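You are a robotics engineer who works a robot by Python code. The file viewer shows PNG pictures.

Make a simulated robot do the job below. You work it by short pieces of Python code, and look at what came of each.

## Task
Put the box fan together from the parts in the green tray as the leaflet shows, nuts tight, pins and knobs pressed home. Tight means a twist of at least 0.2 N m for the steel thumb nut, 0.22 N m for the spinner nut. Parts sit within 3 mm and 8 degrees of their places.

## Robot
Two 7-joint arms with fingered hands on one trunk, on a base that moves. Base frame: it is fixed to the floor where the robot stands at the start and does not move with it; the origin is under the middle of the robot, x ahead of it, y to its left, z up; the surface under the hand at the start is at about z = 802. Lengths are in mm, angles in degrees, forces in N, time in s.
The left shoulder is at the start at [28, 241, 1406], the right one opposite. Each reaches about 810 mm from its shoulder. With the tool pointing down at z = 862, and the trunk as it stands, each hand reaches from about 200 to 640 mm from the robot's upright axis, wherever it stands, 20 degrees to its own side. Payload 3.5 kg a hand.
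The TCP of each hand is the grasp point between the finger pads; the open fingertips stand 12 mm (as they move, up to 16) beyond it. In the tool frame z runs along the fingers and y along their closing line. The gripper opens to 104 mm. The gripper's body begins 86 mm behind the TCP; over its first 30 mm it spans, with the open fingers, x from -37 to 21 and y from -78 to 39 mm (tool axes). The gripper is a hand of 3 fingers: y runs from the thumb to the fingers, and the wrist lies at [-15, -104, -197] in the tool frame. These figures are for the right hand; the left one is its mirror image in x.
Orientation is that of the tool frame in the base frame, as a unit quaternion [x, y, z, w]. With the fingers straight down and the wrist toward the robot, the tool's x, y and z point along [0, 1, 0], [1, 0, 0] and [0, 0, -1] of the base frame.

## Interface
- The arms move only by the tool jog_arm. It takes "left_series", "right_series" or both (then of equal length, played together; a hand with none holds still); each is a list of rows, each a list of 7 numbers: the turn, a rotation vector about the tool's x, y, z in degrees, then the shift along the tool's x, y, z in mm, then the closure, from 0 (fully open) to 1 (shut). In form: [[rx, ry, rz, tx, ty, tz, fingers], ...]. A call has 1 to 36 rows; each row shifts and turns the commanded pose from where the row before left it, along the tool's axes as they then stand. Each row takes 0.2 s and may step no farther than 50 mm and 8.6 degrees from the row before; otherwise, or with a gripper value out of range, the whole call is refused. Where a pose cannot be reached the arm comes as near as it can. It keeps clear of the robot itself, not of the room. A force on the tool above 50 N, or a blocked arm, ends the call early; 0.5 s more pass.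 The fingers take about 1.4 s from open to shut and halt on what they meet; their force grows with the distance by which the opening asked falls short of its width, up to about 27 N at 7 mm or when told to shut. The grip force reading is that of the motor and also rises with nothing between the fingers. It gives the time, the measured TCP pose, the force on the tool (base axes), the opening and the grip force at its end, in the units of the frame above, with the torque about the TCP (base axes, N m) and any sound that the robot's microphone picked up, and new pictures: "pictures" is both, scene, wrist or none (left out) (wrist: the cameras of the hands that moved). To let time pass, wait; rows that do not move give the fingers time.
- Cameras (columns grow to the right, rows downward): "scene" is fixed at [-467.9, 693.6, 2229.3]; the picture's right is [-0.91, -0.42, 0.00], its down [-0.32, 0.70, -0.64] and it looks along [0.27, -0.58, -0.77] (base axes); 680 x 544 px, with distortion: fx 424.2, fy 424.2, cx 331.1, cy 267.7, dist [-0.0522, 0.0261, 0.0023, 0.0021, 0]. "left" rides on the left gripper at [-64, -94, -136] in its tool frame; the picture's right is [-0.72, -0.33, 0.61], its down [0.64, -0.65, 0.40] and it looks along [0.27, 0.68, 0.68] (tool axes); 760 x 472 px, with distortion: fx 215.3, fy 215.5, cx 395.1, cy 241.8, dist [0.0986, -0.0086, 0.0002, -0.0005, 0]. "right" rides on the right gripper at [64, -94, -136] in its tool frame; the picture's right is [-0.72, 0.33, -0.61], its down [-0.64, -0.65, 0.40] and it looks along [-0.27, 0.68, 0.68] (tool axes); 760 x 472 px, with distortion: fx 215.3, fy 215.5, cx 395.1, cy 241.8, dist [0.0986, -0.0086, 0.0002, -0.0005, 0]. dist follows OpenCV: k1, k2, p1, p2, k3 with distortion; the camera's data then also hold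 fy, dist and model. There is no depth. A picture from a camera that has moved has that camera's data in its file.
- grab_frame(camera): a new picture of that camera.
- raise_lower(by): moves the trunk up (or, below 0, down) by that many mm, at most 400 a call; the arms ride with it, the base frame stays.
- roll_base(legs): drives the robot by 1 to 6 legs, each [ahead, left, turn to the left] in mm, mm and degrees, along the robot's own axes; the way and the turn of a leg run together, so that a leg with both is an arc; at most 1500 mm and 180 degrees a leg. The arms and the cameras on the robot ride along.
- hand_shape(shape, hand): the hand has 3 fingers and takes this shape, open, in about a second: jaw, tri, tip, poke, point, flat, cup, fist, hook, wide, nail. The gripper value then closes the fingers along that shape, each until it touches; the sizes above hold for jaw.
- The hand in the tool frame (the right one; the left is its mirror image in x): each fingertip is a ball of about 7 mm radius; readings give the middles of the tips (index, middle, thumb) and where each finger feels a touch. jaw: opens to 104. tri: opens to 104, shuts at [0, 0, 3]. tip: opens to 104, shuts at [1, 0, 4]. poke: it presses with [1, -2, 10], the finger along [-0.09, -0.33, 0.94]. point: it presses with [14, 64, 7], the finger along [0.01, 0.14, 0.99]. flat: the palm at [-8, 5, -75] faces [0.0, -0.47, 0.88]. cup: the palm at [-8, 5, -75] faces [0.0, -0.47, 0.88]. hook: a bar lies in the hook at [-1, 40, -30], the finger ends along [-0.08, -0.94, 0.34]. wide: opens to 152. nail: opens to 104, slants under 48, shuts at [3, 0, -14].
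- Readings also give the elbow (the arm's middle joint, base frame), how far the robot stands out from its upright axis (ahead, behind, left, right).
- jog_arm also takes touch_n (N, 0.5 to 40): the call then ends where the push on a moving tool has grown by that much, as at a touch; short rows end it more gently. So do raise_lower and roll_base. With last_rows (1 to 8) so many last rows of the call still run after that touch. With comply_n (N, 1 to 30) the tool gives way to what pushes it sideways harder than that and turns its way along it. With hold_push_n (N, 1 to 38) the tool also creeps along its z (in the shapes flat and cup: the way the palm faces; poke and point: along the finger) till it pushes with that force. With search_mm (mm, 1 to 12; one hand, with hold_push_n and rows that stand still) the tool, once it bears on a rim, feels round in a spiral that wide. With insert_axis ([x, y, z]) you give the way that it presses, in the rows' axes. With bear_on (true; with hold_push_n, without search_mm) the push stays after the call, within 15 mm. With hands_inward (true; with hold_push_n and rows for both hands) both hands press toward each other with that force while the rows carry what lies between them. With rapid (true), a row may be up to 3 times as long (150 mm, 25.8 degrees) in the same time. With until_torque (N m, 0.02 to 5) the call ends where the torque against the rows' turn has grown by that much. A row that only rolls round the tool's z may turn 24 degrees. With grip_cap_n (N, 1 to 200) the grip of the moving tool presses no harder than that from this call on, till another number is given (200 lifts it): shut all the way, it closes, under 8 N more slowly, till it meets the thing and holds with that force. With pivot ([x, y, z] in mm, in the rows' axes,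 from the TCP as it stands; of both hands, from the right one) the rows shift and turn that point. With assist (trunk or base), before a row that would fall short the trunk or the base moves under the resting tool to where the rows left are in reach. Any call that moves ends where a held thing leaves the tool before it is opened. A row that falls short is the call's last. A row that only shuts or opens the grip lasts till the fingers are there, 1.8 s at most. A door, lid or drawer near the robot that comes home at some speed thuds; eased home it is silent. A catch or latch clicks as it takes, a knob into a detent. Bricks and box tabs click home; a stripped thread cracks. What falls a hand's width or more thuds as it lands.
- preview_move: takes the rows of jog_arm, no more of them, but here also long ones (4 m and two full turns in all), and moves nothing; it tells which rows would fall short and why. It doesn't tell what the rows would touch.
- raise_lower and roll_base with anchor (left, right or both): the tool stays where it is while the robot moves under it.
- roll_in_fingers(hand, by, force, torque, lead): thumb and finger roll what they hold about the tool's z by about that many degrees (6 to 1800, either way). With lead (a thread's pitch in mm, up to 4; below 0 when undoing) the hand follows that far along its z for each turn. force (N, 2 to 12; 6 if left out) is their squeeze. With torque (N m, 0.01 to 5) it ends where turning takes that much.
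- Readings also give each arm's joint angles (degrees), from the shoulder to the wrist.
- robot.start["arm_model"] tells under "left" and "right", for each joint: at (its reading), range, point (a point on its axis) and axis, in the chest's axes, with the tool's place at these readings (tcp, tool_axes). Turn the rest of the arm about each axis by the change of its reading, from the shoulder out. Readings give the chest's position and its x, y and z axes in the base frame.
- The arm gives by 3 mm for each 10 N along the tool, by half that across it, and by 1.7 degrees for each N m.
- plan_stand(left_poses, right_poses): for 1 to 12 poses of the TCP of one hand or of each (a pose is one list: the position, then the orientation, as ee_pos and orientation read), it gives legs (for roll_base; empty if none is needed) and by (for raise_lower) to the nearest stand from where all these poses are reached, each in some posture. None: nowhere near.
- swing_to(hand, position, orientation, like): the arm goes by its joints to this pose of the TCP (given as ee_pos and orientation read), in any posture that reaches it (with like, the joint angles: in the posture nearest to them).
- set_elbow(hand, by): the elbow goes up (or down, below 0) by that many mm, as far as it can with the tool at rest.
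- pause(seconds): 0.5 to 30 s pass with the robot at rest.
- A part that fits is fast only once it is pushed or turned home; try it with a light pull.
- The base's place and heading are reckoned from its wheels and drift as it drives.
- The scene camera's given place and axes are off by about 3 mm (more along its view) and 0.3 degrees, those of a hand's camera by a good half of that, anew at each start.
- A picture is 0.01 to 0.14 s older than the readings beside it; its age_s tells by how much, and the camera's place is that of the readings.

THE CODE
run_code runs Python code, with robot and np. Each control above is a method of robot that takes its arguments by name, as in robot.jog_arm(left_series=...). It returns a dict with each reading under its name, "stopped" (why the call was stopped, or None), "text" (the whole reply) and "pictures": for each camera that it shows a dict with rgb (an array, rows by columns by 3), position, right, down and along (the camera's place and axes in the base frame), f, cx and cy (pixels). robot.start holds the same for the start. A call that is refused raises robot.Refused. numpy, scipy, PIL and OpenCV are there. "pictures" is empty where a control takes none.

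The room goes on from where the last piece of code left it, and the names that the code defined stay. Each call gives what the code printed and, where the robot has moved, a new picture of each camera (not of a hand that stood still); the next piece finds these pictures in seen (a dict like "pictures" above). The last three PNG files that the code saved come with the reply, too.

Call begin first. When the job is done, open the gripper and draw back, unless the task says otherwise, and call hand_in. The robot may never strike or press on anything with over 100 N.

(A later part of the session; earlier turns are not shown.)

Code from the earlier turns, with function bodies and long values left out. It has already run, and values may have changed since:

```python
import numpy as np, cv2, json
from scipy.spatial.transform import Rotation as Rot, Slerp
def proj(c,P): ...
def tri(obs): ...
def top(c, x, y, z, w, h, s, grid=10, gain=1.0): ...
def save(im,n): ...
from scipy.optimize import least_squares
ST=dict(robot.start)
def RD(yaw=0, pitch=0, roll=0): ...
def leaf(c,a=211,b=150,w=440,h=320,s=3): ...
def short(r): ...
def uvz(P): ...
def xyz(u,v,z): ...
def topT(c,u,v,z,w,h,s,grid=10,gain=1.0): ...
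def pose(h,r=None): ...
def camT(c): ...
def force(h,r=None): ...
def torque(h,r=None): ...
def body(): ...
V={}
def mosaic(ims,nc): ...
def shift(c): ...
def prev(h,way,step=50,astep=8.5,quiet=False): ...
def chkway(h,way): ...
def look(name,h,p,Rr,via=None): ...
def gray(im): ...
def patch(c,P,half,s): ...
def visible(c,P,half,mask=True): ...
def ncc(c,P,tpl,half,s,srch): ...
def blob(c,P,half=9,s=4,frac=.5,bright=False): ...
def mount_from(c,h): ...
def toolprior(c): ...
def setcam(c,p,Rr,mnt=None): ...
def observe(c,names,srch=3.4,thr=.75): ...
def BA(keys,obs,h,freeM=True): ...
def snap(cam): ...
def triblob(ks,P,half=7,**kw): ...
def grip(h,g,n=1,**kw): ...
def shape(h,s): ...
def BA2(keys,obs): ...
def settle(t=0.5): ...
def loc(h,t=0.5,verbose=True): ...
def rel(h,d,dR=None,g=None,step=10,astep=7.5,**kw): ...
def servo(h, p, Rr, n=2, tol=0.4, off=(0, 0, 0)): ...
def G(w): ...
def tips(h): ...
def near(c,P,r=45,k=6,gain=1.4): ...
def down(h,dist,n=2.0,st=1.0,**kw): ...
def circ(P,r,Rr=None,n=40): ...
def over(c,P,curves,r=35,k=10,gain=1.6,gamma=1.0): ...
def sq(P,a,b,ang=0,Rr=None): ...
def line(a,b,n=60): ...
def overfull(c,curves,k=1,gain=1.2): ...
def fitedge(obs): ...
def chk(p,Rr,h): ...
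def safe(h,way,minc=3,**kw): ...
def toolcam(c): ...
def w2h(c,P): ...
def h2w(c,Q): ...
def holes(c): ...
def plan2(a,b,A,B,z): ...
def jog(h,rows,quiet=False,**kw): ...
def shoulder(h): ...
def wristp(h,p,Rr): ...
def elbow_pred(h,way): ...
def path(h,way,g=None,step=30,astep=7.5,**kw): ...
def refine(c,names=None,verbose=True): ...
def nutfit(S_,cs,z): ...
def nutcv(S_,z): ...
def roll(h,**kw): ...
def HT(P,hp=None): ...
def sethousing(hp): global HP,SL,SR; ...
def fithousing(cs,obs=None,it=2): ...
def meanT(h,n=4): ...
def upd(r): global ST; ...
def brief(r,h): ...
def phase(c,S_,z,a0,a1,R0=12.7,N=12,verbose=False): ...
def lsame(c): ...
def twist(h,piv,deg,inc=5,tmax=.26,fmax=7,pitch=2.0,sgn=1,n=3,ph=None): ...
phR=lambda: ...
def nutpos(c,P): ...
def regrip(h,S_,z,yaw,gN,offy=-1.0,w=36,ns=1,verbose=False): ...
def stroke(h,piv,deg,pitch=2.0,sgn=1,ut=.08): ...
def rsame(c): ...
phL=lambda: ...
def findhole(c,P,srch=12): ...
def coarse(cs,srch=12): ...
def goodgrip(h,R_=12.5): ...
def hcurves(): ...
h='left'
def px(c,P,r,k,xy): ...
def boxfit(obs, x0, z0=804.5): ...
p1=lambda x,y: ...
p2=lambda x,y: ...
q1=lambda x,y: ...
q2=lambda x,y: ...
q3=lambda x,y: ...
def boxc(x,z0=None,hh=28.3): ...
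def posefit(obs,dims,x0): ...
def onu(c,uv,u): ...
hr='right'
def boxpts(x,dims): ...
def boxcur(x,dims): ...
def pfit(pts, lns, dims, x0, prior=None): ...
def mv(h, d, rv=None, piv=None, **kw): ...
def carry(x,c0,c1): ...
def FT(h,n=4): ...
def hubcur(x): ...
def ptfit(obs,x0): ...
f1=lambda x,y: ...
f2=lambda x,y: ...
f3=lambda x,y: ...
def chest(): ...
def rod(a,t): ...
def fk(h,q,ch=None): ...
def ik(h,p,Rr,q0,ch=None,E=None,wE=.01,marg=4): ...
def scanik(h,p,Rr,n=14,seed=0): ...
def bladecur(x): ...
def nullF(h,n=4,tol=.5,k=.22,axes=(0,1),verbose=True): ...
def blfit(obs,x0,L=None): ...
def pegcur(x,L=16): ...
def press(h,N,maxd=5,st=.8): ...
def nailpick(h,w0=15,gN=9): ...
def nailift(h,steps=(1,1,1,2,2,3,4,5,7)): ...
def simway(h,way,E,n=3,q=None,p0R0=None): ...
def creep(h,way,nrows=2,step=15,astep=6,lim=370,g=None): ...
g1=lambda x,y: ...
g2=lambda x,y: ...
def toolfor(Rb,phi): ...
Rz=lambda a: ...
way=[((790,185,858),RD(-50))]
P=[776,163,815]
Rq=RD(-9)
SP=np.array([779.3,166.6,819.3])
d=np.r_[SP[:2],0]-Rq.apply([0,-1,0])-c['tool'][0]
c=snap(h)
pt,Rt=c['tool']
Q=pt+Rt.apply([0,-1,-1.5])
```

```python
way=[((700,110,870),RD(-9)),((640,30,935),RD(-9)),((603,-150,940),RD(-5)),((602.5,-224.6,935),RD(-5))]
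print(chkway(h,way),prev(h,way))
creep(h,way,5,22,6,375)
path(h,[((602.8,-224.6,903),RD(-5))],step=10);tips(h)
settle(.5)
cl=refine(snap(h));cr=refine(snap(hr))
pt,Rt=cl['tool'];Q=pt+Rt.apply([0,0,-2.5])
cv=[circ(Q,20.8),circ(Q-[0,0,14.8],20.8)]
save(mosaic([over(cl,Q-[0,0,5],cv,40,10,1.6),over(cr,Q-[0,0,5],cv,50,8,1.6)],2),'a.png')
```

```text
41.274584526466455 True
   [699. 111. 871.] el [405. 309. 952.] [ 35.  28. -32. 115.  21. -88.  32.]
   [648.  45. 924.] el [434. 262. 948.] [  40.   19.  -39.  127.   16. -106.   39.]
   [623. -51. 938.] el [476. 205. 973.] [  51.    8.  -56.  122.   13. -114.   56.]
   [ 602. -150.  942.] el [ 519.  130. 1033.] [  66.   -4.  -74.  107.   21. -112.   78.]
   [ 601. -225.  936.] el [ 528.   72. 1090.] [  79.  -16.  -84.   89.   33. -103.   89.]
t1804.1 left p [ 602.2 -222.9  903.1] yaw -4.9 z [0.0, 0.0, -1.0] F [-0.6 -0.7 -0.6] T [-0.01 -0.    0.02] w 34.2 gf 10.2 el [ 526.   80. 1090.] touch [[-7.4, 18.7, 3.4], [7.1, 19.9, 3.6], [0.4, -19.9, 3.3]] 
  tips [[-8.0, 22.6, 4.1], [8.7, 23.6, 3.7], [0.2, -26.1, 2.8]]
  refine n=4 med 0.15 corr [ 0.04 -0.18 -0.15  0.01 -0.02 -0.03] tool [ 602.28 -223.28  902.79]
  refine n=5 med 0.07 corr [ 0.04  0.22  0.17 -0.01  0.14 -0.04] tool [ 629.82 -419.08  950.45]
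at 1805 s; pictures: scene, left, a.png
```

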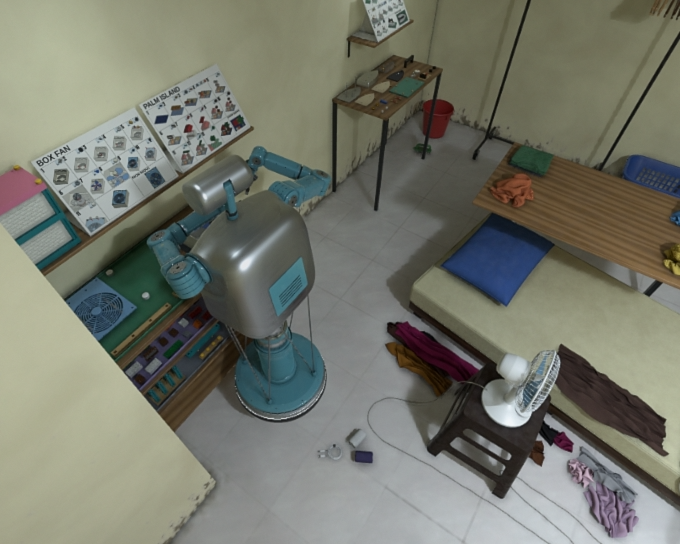

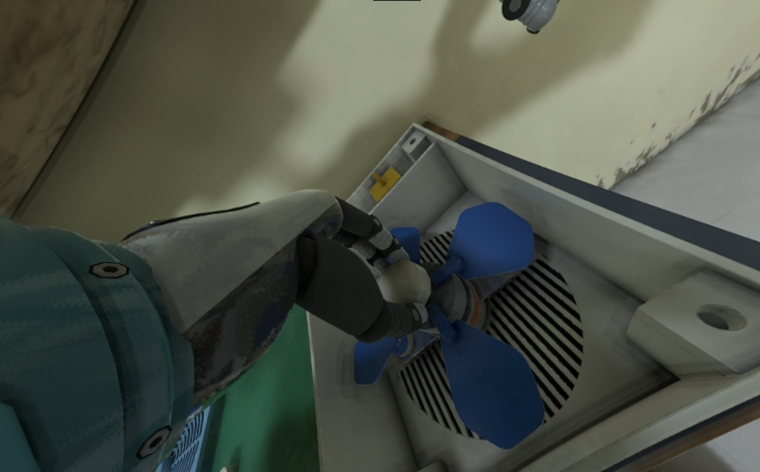

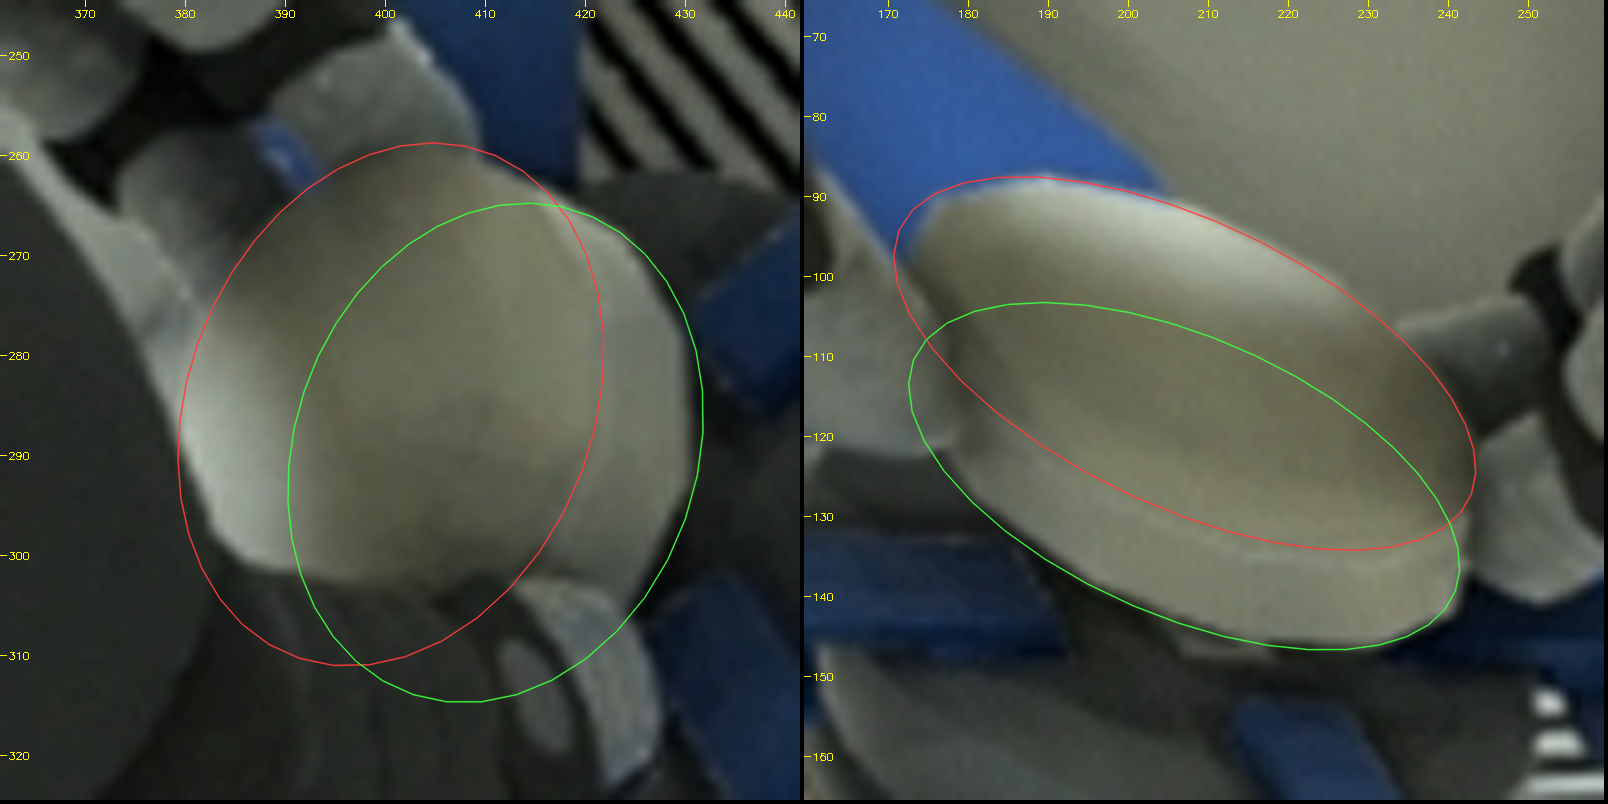

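```python
def cylfit(obs,x0,R,H,fitR=True,tw=.15,verbose=True):
    # obs: (cam, level(0 top,1 bottom), uv); x = top centre, tilt(2), R
    def res(x):
        Rb=Rot.from_rotvec(np.radians([x[3],x[4],0]));r=[]
        for c,l,uv in obs:
            Q=proj(c,circ(x[:3]+Rb.apply([0,0,-H*l]),x[5],Rb,361));e=Q-np.array(uv);i=min(np.nanargmin(np.linalg.norm(e,axis=1)),359)
            d=Q[i+1]-Q[i];d/=np.linalg.norm(d);r.append(d[0]*e[i,1]-d[1]*e[i,0])
        return np.r_[r,x[3:5]*tw,(x[5]-R)*(1 if fitR else 30),(x[:3]-x0[:3])*.05]
    s=least_squares(res,np.r_[x0[:3],0,0,R],diff_step=None,x_scale=1.0);x=s.x
    Rb=Rot.from_rotvec(np.radians([x[3],x[4],0]));bt=x[:3]+Rb.apply([0,0,-H])
    if verbose: print('top',x[:3].round(2),'bottom',bt.round(2),'tilt',x[3:5].round(2),'R %.2f'%x[5],'rms %.2f'%np.sqrt(np.mean(s.fun[:len(obs)]**2)))
    return bt,np.r_[x[3:5],0],x
obs=[(cr,0,p) for p in [(176,90.5),(190.5,87.5),(207,91.5),(223,99.3),(243,122),(172.5,98),(213,133.3),(232,134.7)]]+[(cr,1,p) for p in [(183,132),(198,140.5),(216,146),(233,146),(241,141)]]+[(cl,1,p) for p in [(425,269),(430,278.5),(430.3,291),(425,303)]]+[(cl,0,p) for p in [(379,286),(404,259.3),(415,264),(420.5,275),(420.5,287)]]
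bt,rr,x=cylfit(obs,Q,20.7,14.8)
print(tri([(V['r1'],(447.5,234.5)),(V['r2'],(210.5,133.5))]),tri([(V['r1'],(452.3,238.7)),(V['r2'],(210.3,143.2))]))
print(Rt.inv().apply(x[:3]-pt),Rt.inv().apply(bt-pt))
```

```text
top [ 603.37 -222.27  903.8 ] bottom [ 603.36 -222.01  889.01] tilt [1.03 0.04] R 20.87 rms 0.57
(array([ 602.06, -225.25,  883.52]), [0.2, 0.3]) (array([ 601.97, -225.43,  871.53]), [0.1, 0.1])
[ 1.1   1.   -1.02] [ 1.42  0.96 13.77]
at 1805 s; pictures: none, as the robot has not moved
```

```python
SH=np.array([602.3,-224.95])
c=servo(h,np.r_[SH,899],RD(-5),n=3,tol=.35,off=(.5,.5,0))
print(c['tool'][0])
r=down(h,9,1.6,.6)
F,T=FT(h,2)
cl=refine(snap(h));cr=refine(snap(hr))
pt,Rt=cl['tool'];Q=pt+Rt.apply([.5,.5,-2.4])
cv=[circ(Q,20.8),circ(Q-[0,0,14.8],20.8)]
save(mosaic([over(cl,Q-[0,0,5],cv,40,10,1.6),over(cr,Q-[0,0,5],cv,50,8,1.6)],2),'a.png')
```

```text
servo n=4 left over [ 0.5  -0.5  -0.74] 0.41 deg
[ 601.25 -224.91  899.74]
t1810.8 left p [ 600.9 -225.7  894.1] yaw -5.3 z [0.006, 0.003, -1.0] F [ 0.9 -0.9 -0.2] T [-0.01 -0.02  0.  ] w 34.0 gf 9.9 el [ 525.   81. 1086.] touch [[-8.0, 19.2, 3.5], [7.7, 19.0, 2.6], [-1.0, -20.3, 2.7]] STOP:stopped in row 10 (left hand): the force on the tool changed by as much as was asked; the commanded pose now l
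F [ 0.16 -1.07 -0.2 ] T [0.01 0.   0.01] p [ 600.8 -225.8  894.3] [[-8.6, 19.1, 2.8], [7.6, 18.8, 2.9], [-0.5, -21.2, 3.1]]
  refine n=4 med 0.20 corr [ 0.23  0.46 -0.47  0.04  0.02 -0.02] tool [ 601.21 -225.32  894.28]
  refine n=5 med 0.17 corr [ 0.14  0.24  0.02  0.    0.16 -0.07] tool [ 629.94 -419.19  950.3 ]
at 1812 s; pictures: scene, left, a.png
```

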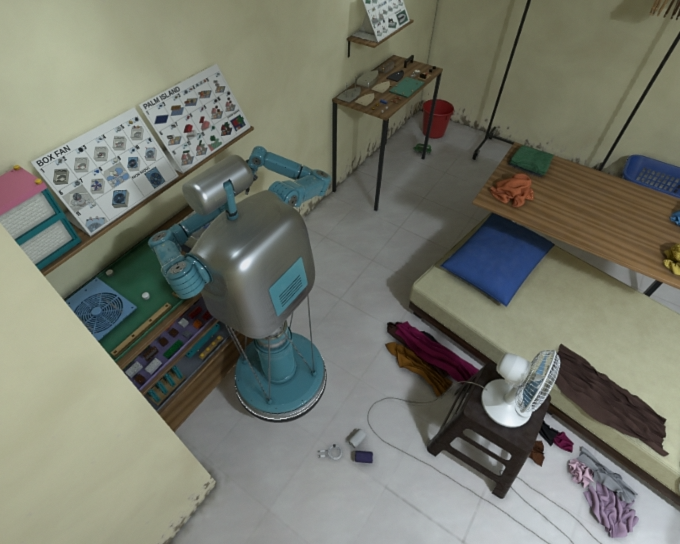

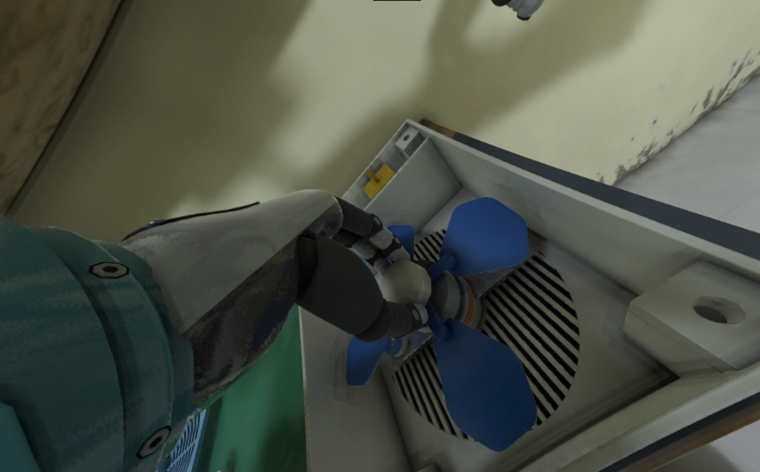

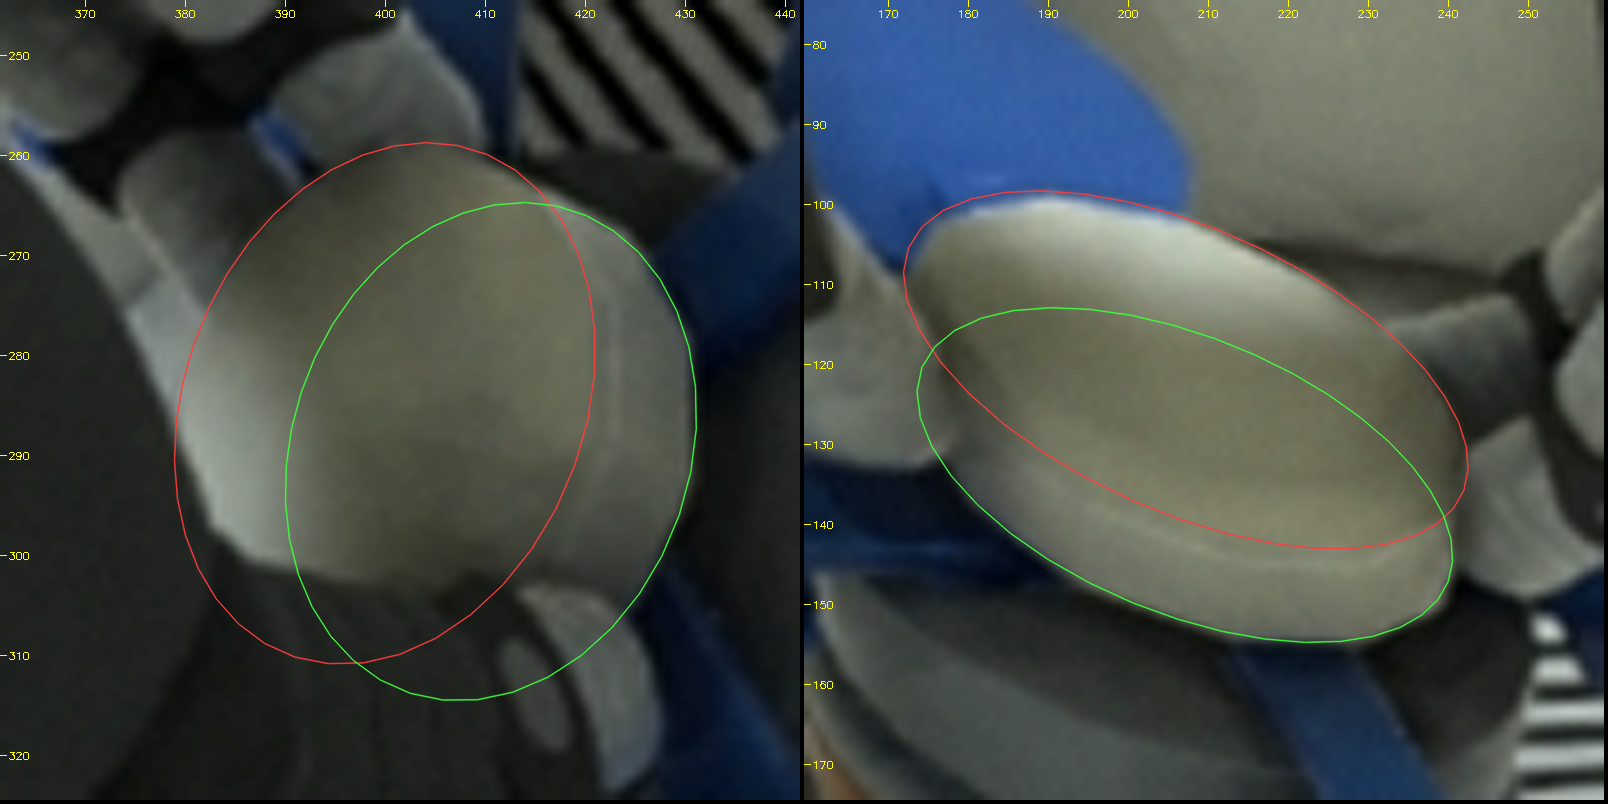

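```python
F=press(h,2.5,5,.6)
F=nullF(h,3,tol=.6)
c=loc(h);print(c['tool'][0]);brief(ST,h)
```

```text
z 894.3 F [ 0.4 -1.4 -0. ] w 33.1
   z 893.2 F [-0.7 -2.7 -1.5] w 33.7
   z 893.1 F [ 0.  -2.9 -0.8] w 33.8
   z 893.1 F [ 1.  -2.8 -0.5] w 33.8
   z 892.9 F [ 1.1 -2.7  1.9] w 33.9
   z 892.8 F [-0.8 -2.   2.5] w 33.8
   z 892.8 F [-1.  -2.5  2.8] w 33.8
   F [-1.23 -2.26  2.55] p [ 601.2 -225.2  892.8]
   F [-0.49 -1.17  4.72] p [ 601.8 -225.9  892.5]
   F [-0.29 -0.88  2.99] p [ 601.8 -225.9  892.6]
  refine n=3 med 0.23 corr [-0.3  -0.12 -0.03  0.04  0.   -0.04] tool [ 601.3  -225.59  892.81]
[ 601.3  -225.59  892.81]
t1822.5 left p [ 601.8 -225.9  892.6] yaw -5.3 z [0.003, 0.003, -1.0] F [-0.3 -1.   3.4] T [-0.02  0.1   0.01] w 34.0 gf 10.2 el [ 528.   80. 1082.] touch [[-6.9, 18.0, 2.9], [7.5, 19.3, 1.8], [0.4, -19.8, 2.9]]
at 1823 s; pictures: scene
```

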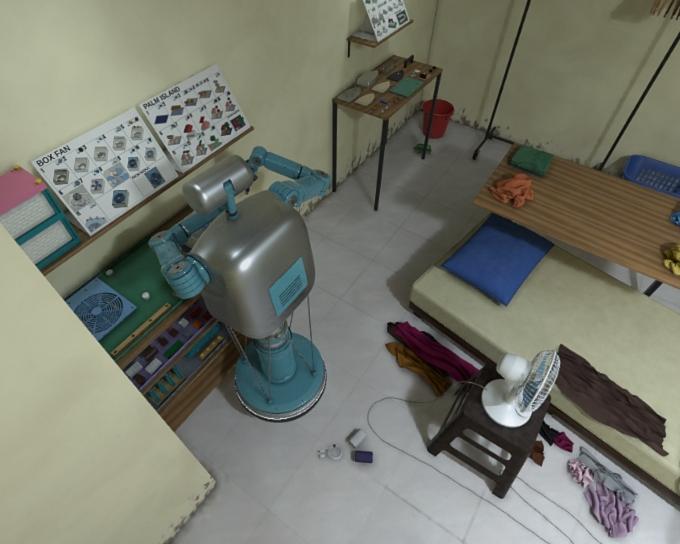

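```python
def tw2(h,piv,deg,inc=15,tmax=.15,fmax=5,pitch=2.0,sgn=1,n=1,fz=1.5):
    done=0;F=np.zeros(3);F[2]=fz
    while done<deg-1e-6:
        k=max(1,int(round(inc/5)));a=inc/k
        _,Rr=pose(h);s=Rr.inv().apply([F[0],F[1],0])*(.15 if np.hypot(F[0],F[1])>1.2 else 0)/k
        dz=-np.clip((F[2]-fz)*.15,-.3,.3)/k if abs(F[2]-fz)>1.2 else 0
        r=jog(h,[[0,0,sgn*a,float(s[0]),float(s[1]),float(pitch*a/360+dz),1.0]]*k,pivot=[float(piv[0]),float(piv[1]),4.0],quiet=True)
        done+=inc
        F,T_=meanT(h,n)
        print('  %+d'%done,'z %.1f'%pose(h)[0][2],'F',F.round(1),'T',T_.round(3),'w',ST[h+'_grip_width'],'gf',ST[h+'_grip_force'],'dz %.2f'%(dz*k))
        if sgn*T_[2]>tmax or np.hypot(F[0],F[1])>fmax: break
    return done,F,T_
tw2(h,(.5,.5),120,15,fz=2.5)
cl=refine(snap(h));cr=refine(snap(hr));brief(ST,h)
save(mosaic([top(cl,603,-225,875,200,200,3.5,20,1.5),top(cr,603,-225,875,200,200,3.5,20,1.5)],2),'a.png')
```

```text
+15 z 892.6 F [ 0.  -1.   2.6] T [0.02 0.07 0.05] w 33.8 gf 10.0 dz 0.00
  +30 z 892.6 F [-0.4 -0.3  2.7] T [0.05 0.05 0.05] w 33.5 gf 10.4 dz 0.00
  +45 z 892.6 F [-0.2 -0.4  2.4] T [0.05 0.05 0.04] w 33.5 gf 10.5 dz 0.00
  +60 z 892.2 F [-0.1 -0.6  2.1] T [0.07 0.01 0.06] w 34.5 gf 10.6 dz 0.00
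  +75 z 892.2 F [ 0.2 -0.1  3.2] T [0.06 0.01 0.02] w 33.7 gf 10.0 dz 0.00
  +90 z 890.6 F [0.9 0.3 3.2] T [ 0.08 -0.01  0.06] w 33.6 gf 10.5 dz 0.00
  +105 z 890.4 F [2.  0.3 3.6] T [ 0.05 -0.03  0.05] w 33.5 gf 9.4 dz 0.00
  +120 z 890.3 F [0.5 0.3 3.4] T [ 0.1  -0.03  0.05] w 33.5 gf 10.7 dz 0.00
  refine n=6 med 0.55 corr [ 0.42  0.51  0.24 -0.08  0.02  0.02] tool [ 602.1  -224.72  890.86]
  refine n=5 med 0.15 corr [ 0.26 -0.02  0.41  0.02  0.13 -0.11] tool [ 630.   -419.33  950.79]
t1834.3 left p [ 601.9 -225.5  890.3] yaw -125.4 z [0.005, 0.003, -1.0] F [0.5 0.3 3.4] T [ 0.1  -0.03  0.05] w 33.5 gf 10.7 el [ 535.   96. 1100.] touch [[-7.1, 17.9, 2.8], [6.2, 18.5, 3.1], [-0.8, -21.5, 3.0]]
at 1834 s; pictures: scene, left, a.png
```

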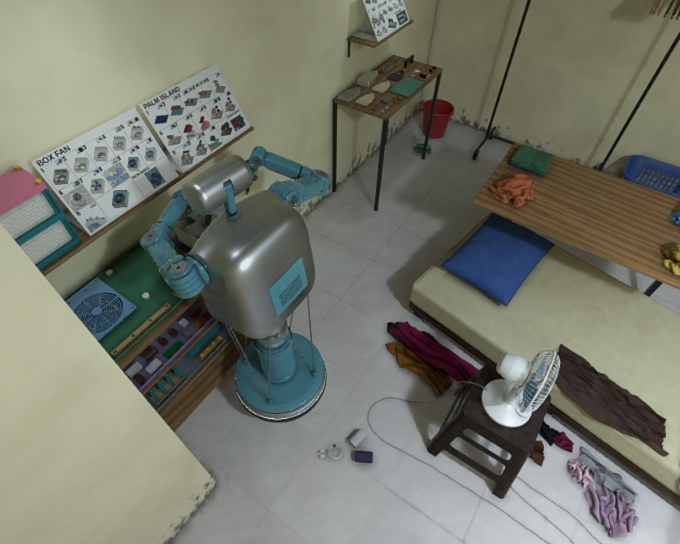

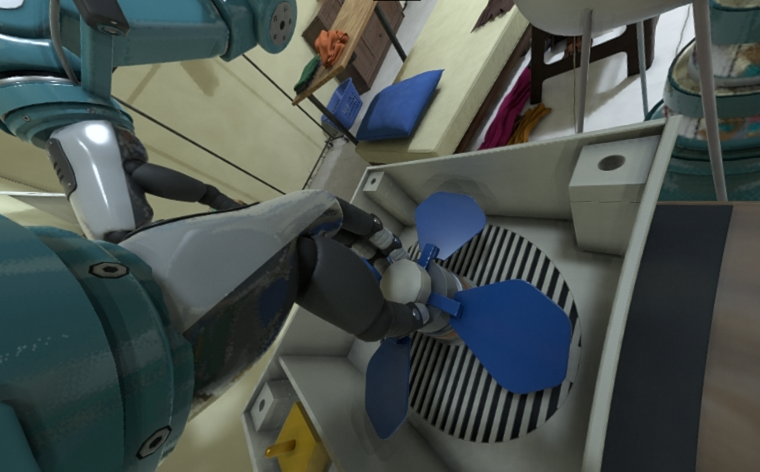

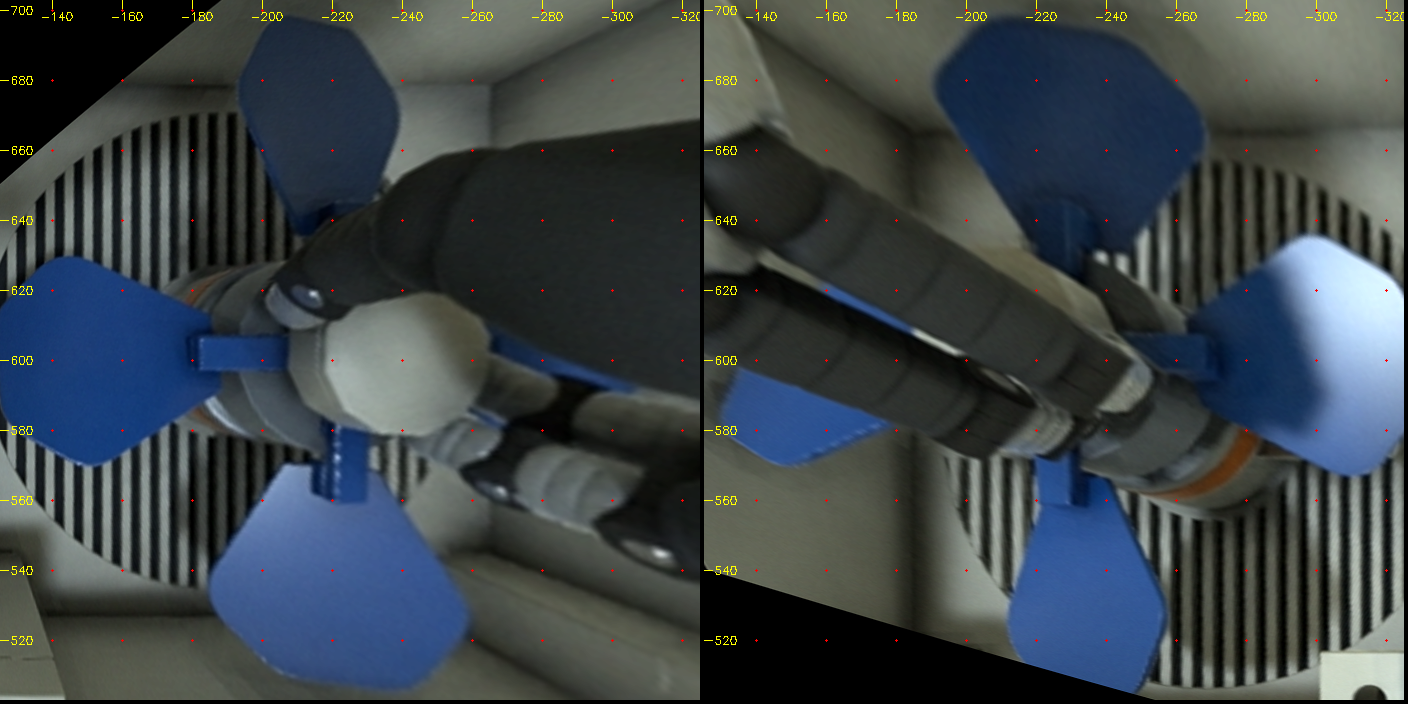

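```python
pt,Rt=cl['tool'];Q=pt+Rt.apply([.5,.5,-2.4]);print(Q)
cv=[circ(Q,20.8),circ(Q-[0,0,14.8],20.8)]
save(mosaic([over(cl,Q-[0,0,5],cv,40,10,1.6),over(cr,Q-[0,0,5],cv,50,8,1.6)],2),'a.png')
for i in range(4):
    jog(h,[[0,0,0,0,0,-.6,1.0]],quiet=True);F,T=FT(h,1)
    if F[2]<-1.8: break
```

```text
[ 602.2  -225.42  893.26]
F [-0.42 -0.25  0.09] T [ 0.03 -0.01  0.01] p [ 601.7 -225.4  890.4] [[-6.6, 19.4, 1.3], [6.8, 19.5, 3.5], [-0.5, -21.1, 2.8]]
F [-0.58  0.2  -0.01] T [ 0.06 -0.04  0.04] p [ 601.8 -225.4  890.4] [[-7.2, 19.0, 1.6], [6.9, 18.3, 2.6], [-1.5, -20.7, 3.1]]
F [-0.57  0.4  -2.  ] T [0.   0.   0.04] p [ 601.7 -225.3  890.7] [[-6.8, 18.7, 2.3], [7.5, 18.9, 2.9], [-0.7, -20.4, 2.6]]
at 1837 s; pictures: scene, a.png
```

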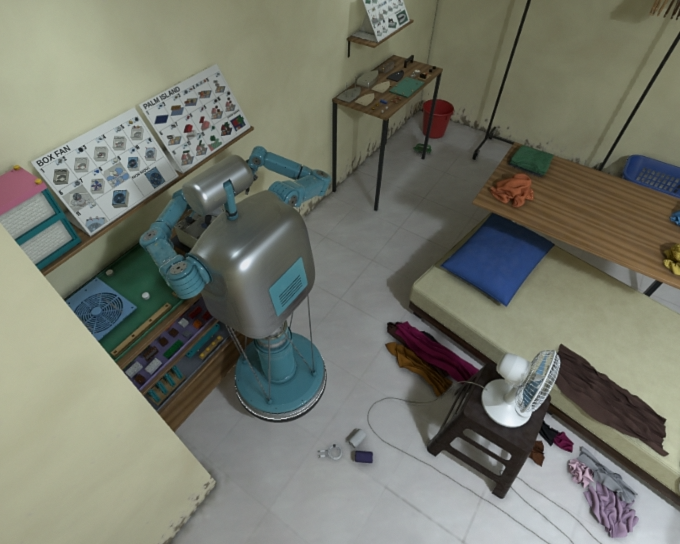

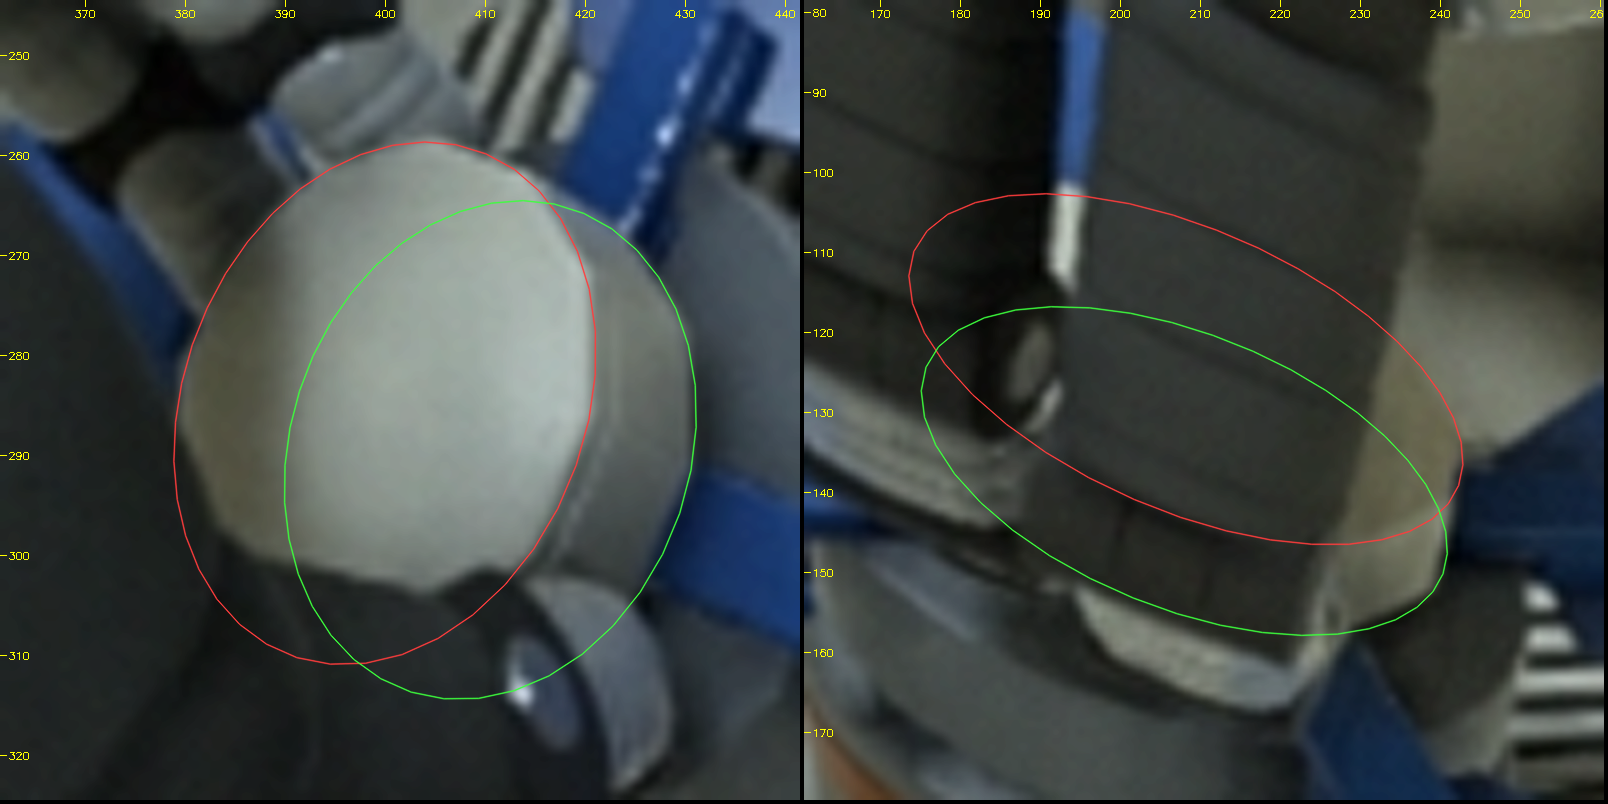

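```python
jog(h,[[0,0,0,0,0,.8,1.0]],quiet=True)
SH=np.array([602.2,-225.3])
def spinstroke(z,y0=-5,deg=120,gN=10,tmax=.15,inc=15,fz=.5,n=1):
    piv=regrip(h,SH,z,y0,gN,offy=.5,w=54)
    print('piv',np.round(piv,2));brief(ST,h)
    if ST.get('left_touch') is None or any(t is None for t in ST['left_touch']): print('not all touch')
    nullF(h,2,tol=1.0,verbose=False)
    return tw2(h,(.4,.5),deg,inc,tmax=tmax,fz=fz,n=n)
r=spinstroke(890.8)
cl=refine(snap(h));pt,Rt=cl['tool'];Q=pt+Rt.apply([.5,.5,-2.4]);print(Q)
cv=[circ(Q,20.8),circ(Q-[0,0,14.8],20.8)]
save(over(cl,Q-[0,0,5],cv,40,10,1.6),'a.png')
```

```text
piv [0.28 0.19]
t1849.1 left p [ 601.8 -226.   890.4] yaw -5.0 z [0.006, 0.003, -1.0] F [1.6 0.1 0. ] T [-0.03 -0.03 -0.01] w 34.0 gf 9.8 el [ 529.   76. 1084.] touch [[-8.4, 19.0, 4.1], [5.6, 20.0, 3.0], [-0.4, -20.1, 1.0]] 
  +15 z 890.3 F [ 1.2 -1.1 -0. ] T [-0.04 -0.01 -0.01] w 33.2 gf 9.7 dz 0.00
  +30 z 890.2 F [-0.5 -2.7  0.2] T [-0.07 -0.07 -0.01] w 33.6 gf 9.7 dz 0.00
  +45 z 890.4 F [-0.4 -0.1  0.3] T [-0.07 -0.06  0.03] w 33.7 gf 9.7 dz 0.00
  +60 z 890.4 F [-0.3  0.3 -0. ] T [-0.07 -0.03  0.02] w 33.7 gf 10.1 dz 0.00
  +75 z 890.6 F [-0.7 -0.6 -2.6] T [-0.09 -0.05  0.01] w 33.5 gf 10.3 dz 0.00
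  +90 z 890.6 F [-1.3 -1.  -0.1] T [-0.06  0.01  0.04] w 32.5 gf 10.0 dz 0.30
  +105 z 890.7 F [-0.8 -0.2 -0.1] T [-0.06 -0.02  0.04] w 32.2 gf 10.4 dz 0.00
  +120 z 890.7 F [-1.6 -0.6  0.2] T [-0.03 -0.01  0.03] w 32.1 gf 9.9 dz 0.00
  refine n=5 med 0.50 corr [-0.05  0.18 -0.66 -0.09  0.03 -0.04] tool [ 602.04 -225.28  890.31]
[ 602.17 -225.97  892.72]
at 1863 s; pictures: scene, a.png
```

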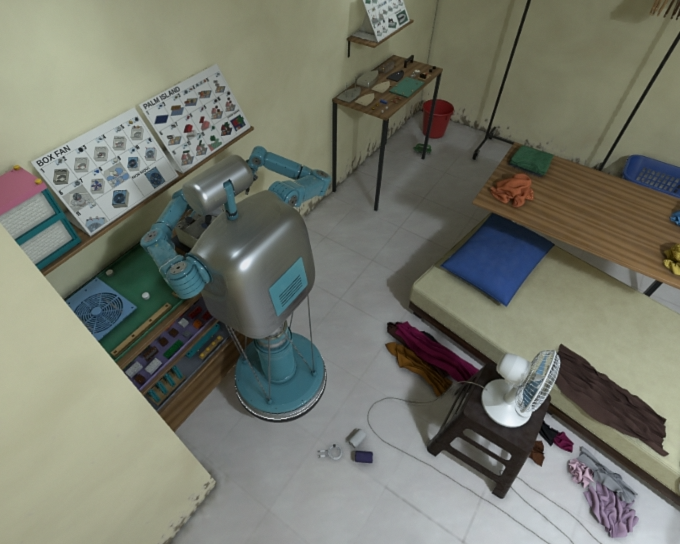

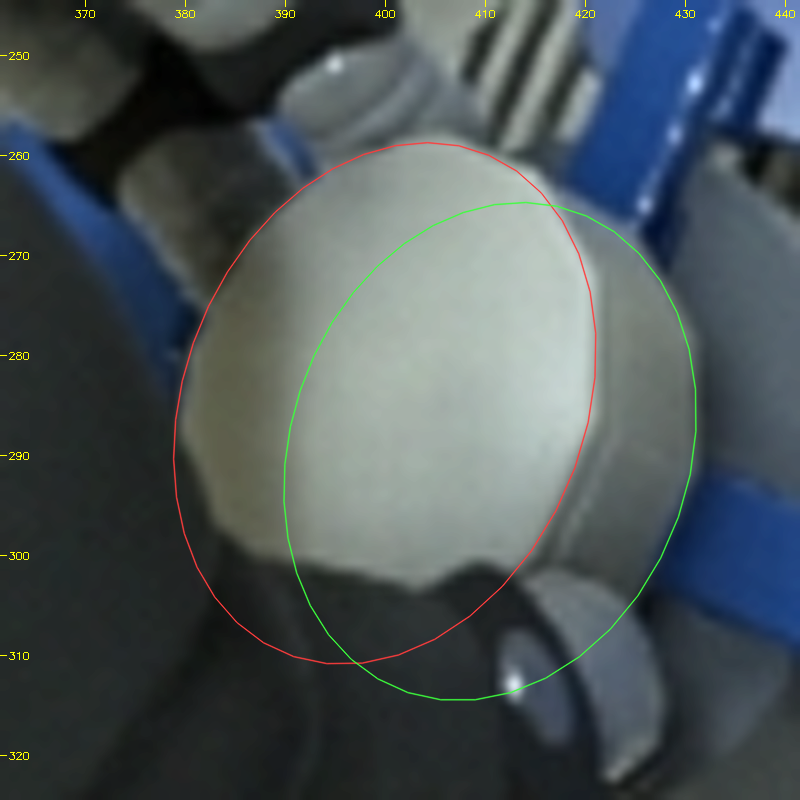

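```python
for z in (890.4,890.0,889.8):
    r=spinstroke(z,fz=0,tmax=.13)
    cl=refine(snap(h));pt,Rt=cl['tool'];Q=pt+Rt.apply([.5,.5,-2.4]);print(Q)
    if r[0]<120 or r[2][2]>.13: break
cv=[circ(Q,20.8),circ(Q-[0,0,14.8],20.8)]
save(over(cl,Q-[0,0,5],cv,40,10,1.6),'a.png')
```

```text
piv [-0.39  0.29]
t1873.6 left p [ 602.  -224.2  889.6] yaw -5.3 z [-0.003, 0.003, -1.0] F [ 1.2 -2.3  0.1] T [-0.05 -0.03 -0.03] w 33.2 gf 10.0 el [ 522.   77. 1079.] touch [[-6.2, 20.0, 4.2], [8.3, 18.1, 3.4], [0.0, -19.8, 2.3]] 
  +15 z 889.7 F [ 0.6 -1.5  0.3] T [-0.03 -0.01  0.05] w 33.2 gf 10.5 dz 0.00
  +30 z 890.7 F [-0.3 -0.1 -0.2] T [-0.    0.01  0.05] w 33.0 gf 9.7 dz 0.00
  +45 z 890.9 F [ 0.1 -0.2  0.2] T [-0.01  0.02  0.01] w 32.8 gf 9.8 dz 0.00
  +60 z 890.9 F [-0.9 -0.4  0.1] T [-0.02  0.02  0.01] w 32.9 gf 9.5 dz 0.00
  +75 z 890.1 F [-1.6 -1.8 -0.1] T [-0.08 -0.06 -0.03] w 33.5 gf 9.2 dz 0.00
  +90 z 890.0 F [-0.  -0.4  0.2] T [-0.08  0.04  0.02] w 34.0 gf 10.6 dz 0.00
  +105 z 890.0 F [-0.4 -0.  -0.2] T [-0.05  0.01  0.02] w 33.8 gf 9.3 dz 0.00
  +120 z 890.2 F [-1.2 -0.   0.1] T [-0.01  0.02 -0.02] w 33.4 gf 7.4 dz 0.00
  refine n=5 med 0.44 corr [-0.31  0.35 -0.14 -0.1   0.21 -0.18] tool [ 601.18 -224.64  890.44]
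[ 601.29 -225.32  892.84]
piv [0.2  0.47]
t1898.9 left p [ 601.8 -226.1  889.2] yaw -5.0 z [-0.007, 0.004, -1.0] F [ 0.8 -0.6  0. ] T [ 0.02  0.04 -0.04] w 31.7 gf 7.3 el [ 527.   73. 1081.] touch [[-6.7, 18.1, 3.9], [6.9, 17.9, 3.6], [-1.1, -20.9, 2.6]] 
  +15 z 889.2 F [ 0.6  0.4 -0.2] T [-0.03  0.04  0.03] w 31.4 gf 6.9 dz 0.00
  +30 z 889.1 F [ 0.7 -0.7 -0.2] T [-0.   -0.03  0.04] w 31.9 gf 7.1 dz 0.00
  +45 z 888.9 F [ 0.9  0.3 -0.1] T [0.01 0.01 0.01] w 33.1 gf 6.7 dz 0.00
  +60 z 888.9 F [ 0.7 -1.7  0.1] T [ 0.02 -0.01  0.03] w 33.0 gf 7.0 dz 0.00
  +75 z 889.3 F [ 0.4 -0.8  0. ] T [-0.01  0.02  0.02] w 33.6 gf 7.3 dz 0.00
  +90 z 889.4 F [ 0.7 -1.4 -0.2] T [-0.01 -0.    0.05] w 33.3 gf 6.9 dz 0.00
  +105 z 889.4 F [ 1.2 -2.   0.4] T [-0.03  0.03  0.03] w 33.0 gf 10.1 dz 0.00
  +120 z 889.4 F [-0.  -0.1 -0.2] T [-0.01  0.01  0.04] w 32.7 gf 7.1 dz 0.00
  refine n=4 med 0.60 corr [ 0.06  0.09 -0.63 -0.1   0.13 -0.05] tool [ 601.5  -225.31  888.93]
[ 601.63 -226.    891.33]
piv [-0.43  0.47]
t1922.8 left p [ 600.6 -224.4  889.4] yaw -4.9 z [0.008, 0.0, -1.0] F [ 0.7  0.2 -0. ] T [-0.02 -0.12 -0.01] w 35.2 gf 9.3 el [ 526.   78. 1083.] touch [[-9.0, 19.1, 3.8], [6.4, 19.5, 2.6], [-0.2, -19.5, 0.0]] 
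  +15 z 889.6 F [ 1.7 -1.3  0.4] T [-0.06 -0.08  0.04] w 33.8 gf 9.8 dz 0.00
  +30 z 889.6 F [ 1.4 -2.   0.2] T [-0.04 -0.01  0.04] w 33.3 gf 9.9 dz 0.00
  +45 z 889.5 F [ 0.7 -0.5 -0.1] T [-0.04 -0.06  0.05] w 33.2 gf 10.1 dz 0.00
  +60 z 889.5 F [ 0.5 -0.7  0.2] T [-0.06 -0.03  0.04] w 33.3 gf 10.7 dz 0.00
  +75 z 889.4 F [ 0.5 -0.7  0. ] T [-0.09 -0.04  0.01] w 33.1 gf 10.0 dz 0.00
  +90 z 889.3 F [ 1.  -0.6 -0.1] T [-0.06 -0.    0.04] w 33.1 gf 9.9 dz 0.00
  +105 z 889.2 F [ 0.7 -1.4  0.1] T [-0.07  0.06  0.07] w 33.7 gf 10.4 dz 0.00
  +120 z 889.1 F [ 0.5 -0.9 -0.4] T [-0.06  0.02  0.02] w 33.7 gf 10.3 dz 0.00
  refine n=4 med 0.47 corr [ 0.55 -0.24 -0.23 -0.04  0.15 -0.05] tool [ 601.57 -224.52  889.15]
[ 601.7  -225.2   891.56]
at 1935 s; pictures: scene, a.png
```

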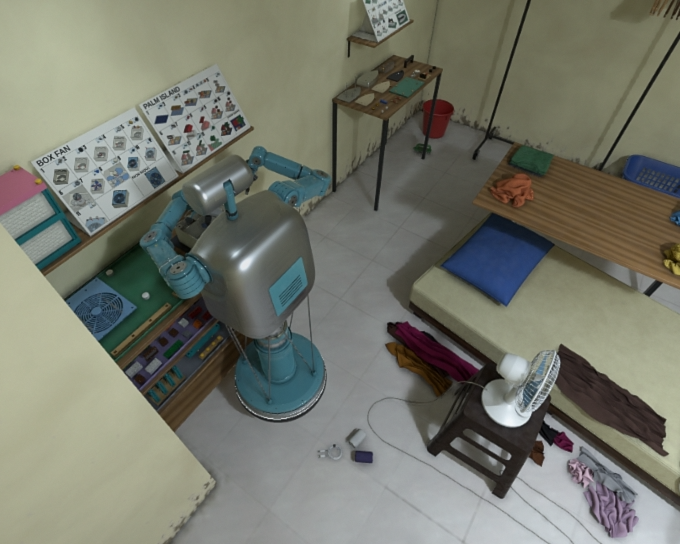

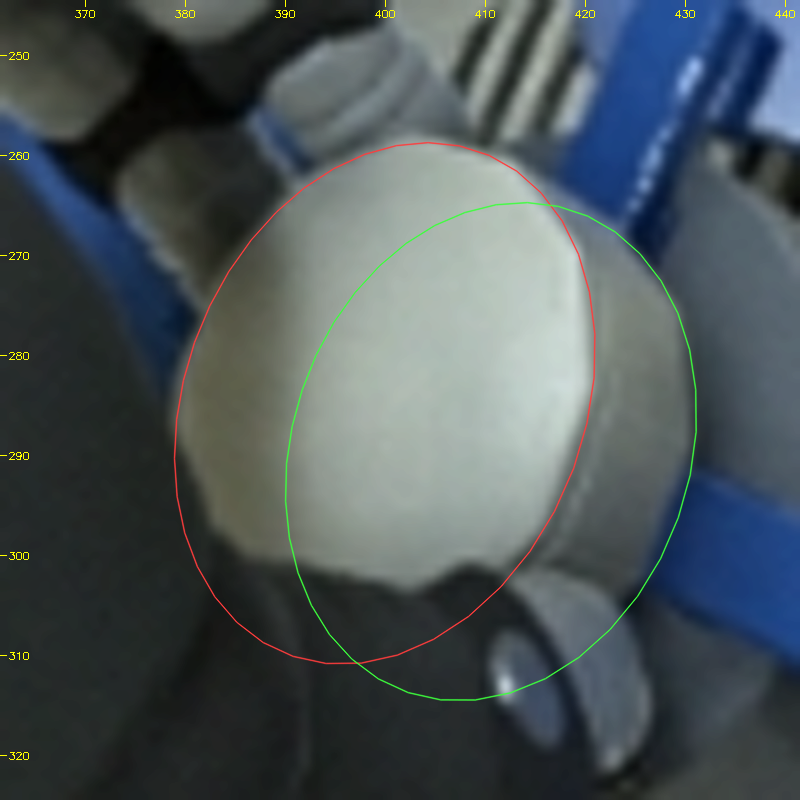

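```python
SH=np.array([602.0,-225.4])
def spinstroke(z,y0=-5,deg=120,gN=10,tmax=.15,inc=15,fz=0,n=1,pitch=1.3):
    piv=regrip(h,SH,z,y0,gN,offy=.5,w=54)
    print('piv',np.round(piv,2));brief(ST,h)
    nullF(h,2,tol=1.0,verbose=False)
    return tw2(h,(.2,.5),deg,inc,tmax=tmax,fz=fz,n=n,pitch=pitch)
for z in (889.6,889.6,889.5):
    r=spinstroke(z,tmax=.13)
    cl=refine(snap(h));pt,Rt=cl['tool'];Q=pt+Rt.apply([.5,.5,-2.4]);print(Q)
    if r[0]<120 or r[2][2]>.13: break
cv=[circ(Q,20.8),circ(Q-[0,0,14.8],20.8)]
save(over(cl,Q-[0,0,5],cv,40,10,1.6),'a.png')
```

```text
piv [0.51 0.03]
t1946.0 left p [ 601.6 -225.3  889.5] yaw -5.2 z [-0.001, 0.001, -1.0] F [ 1.9 -0.2  0.2] T [ 0.01 -0.02  0.02] w 32.3 gf 6.9 el [ 524.   78. 1081.] touch [[-5.4, 18.2, 4.3], [6.2, 17.8, 5.3], [1.4, -21.0, 3.1]] 
  +15 z 889.5 F [ 0.5 -0.8 -0.3] T [ 0.01 -0.01  0.  ] w 32.6 gf 7.4 dz 0.00
  +30 z 889.5 F [ 0.5 -2.2  1. ] T [0.03 0.01 0.03] w 31.6 gf 10.0 dz 0.00
  +45 z 889.4 F [-0.4 -0.8 -0. ] T [ 0.01 -0.02  0.01] w 31.9 gf 6.9 dz 0.00
  +60 z 889.6 F [-2.4 -1.1  0.1] T [-0.01  0.01  0.01] w 31.0 gf 9.9 dz 0.00
  +75 z 889.4 F [-1.2 -1.5  0.3] T [ 0.   -0.01  0.04] w 32.3 gf 6.8 dz 0.00
  +90 z 889.6 F [0.1 0.  0.1] T [-0.03 -0.03  0.15] w 31.2 gf 9.4 dz 0.00
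  refine n=4 med 0.23 corr [ 0.65 -0.6  -0.66  0.03  0.03  0.13] tool [ 601.49 -225.75  889.11]
[ 601.93 -226.29  891.51]
at 1957 s; pictures: scene, left, a.png
```

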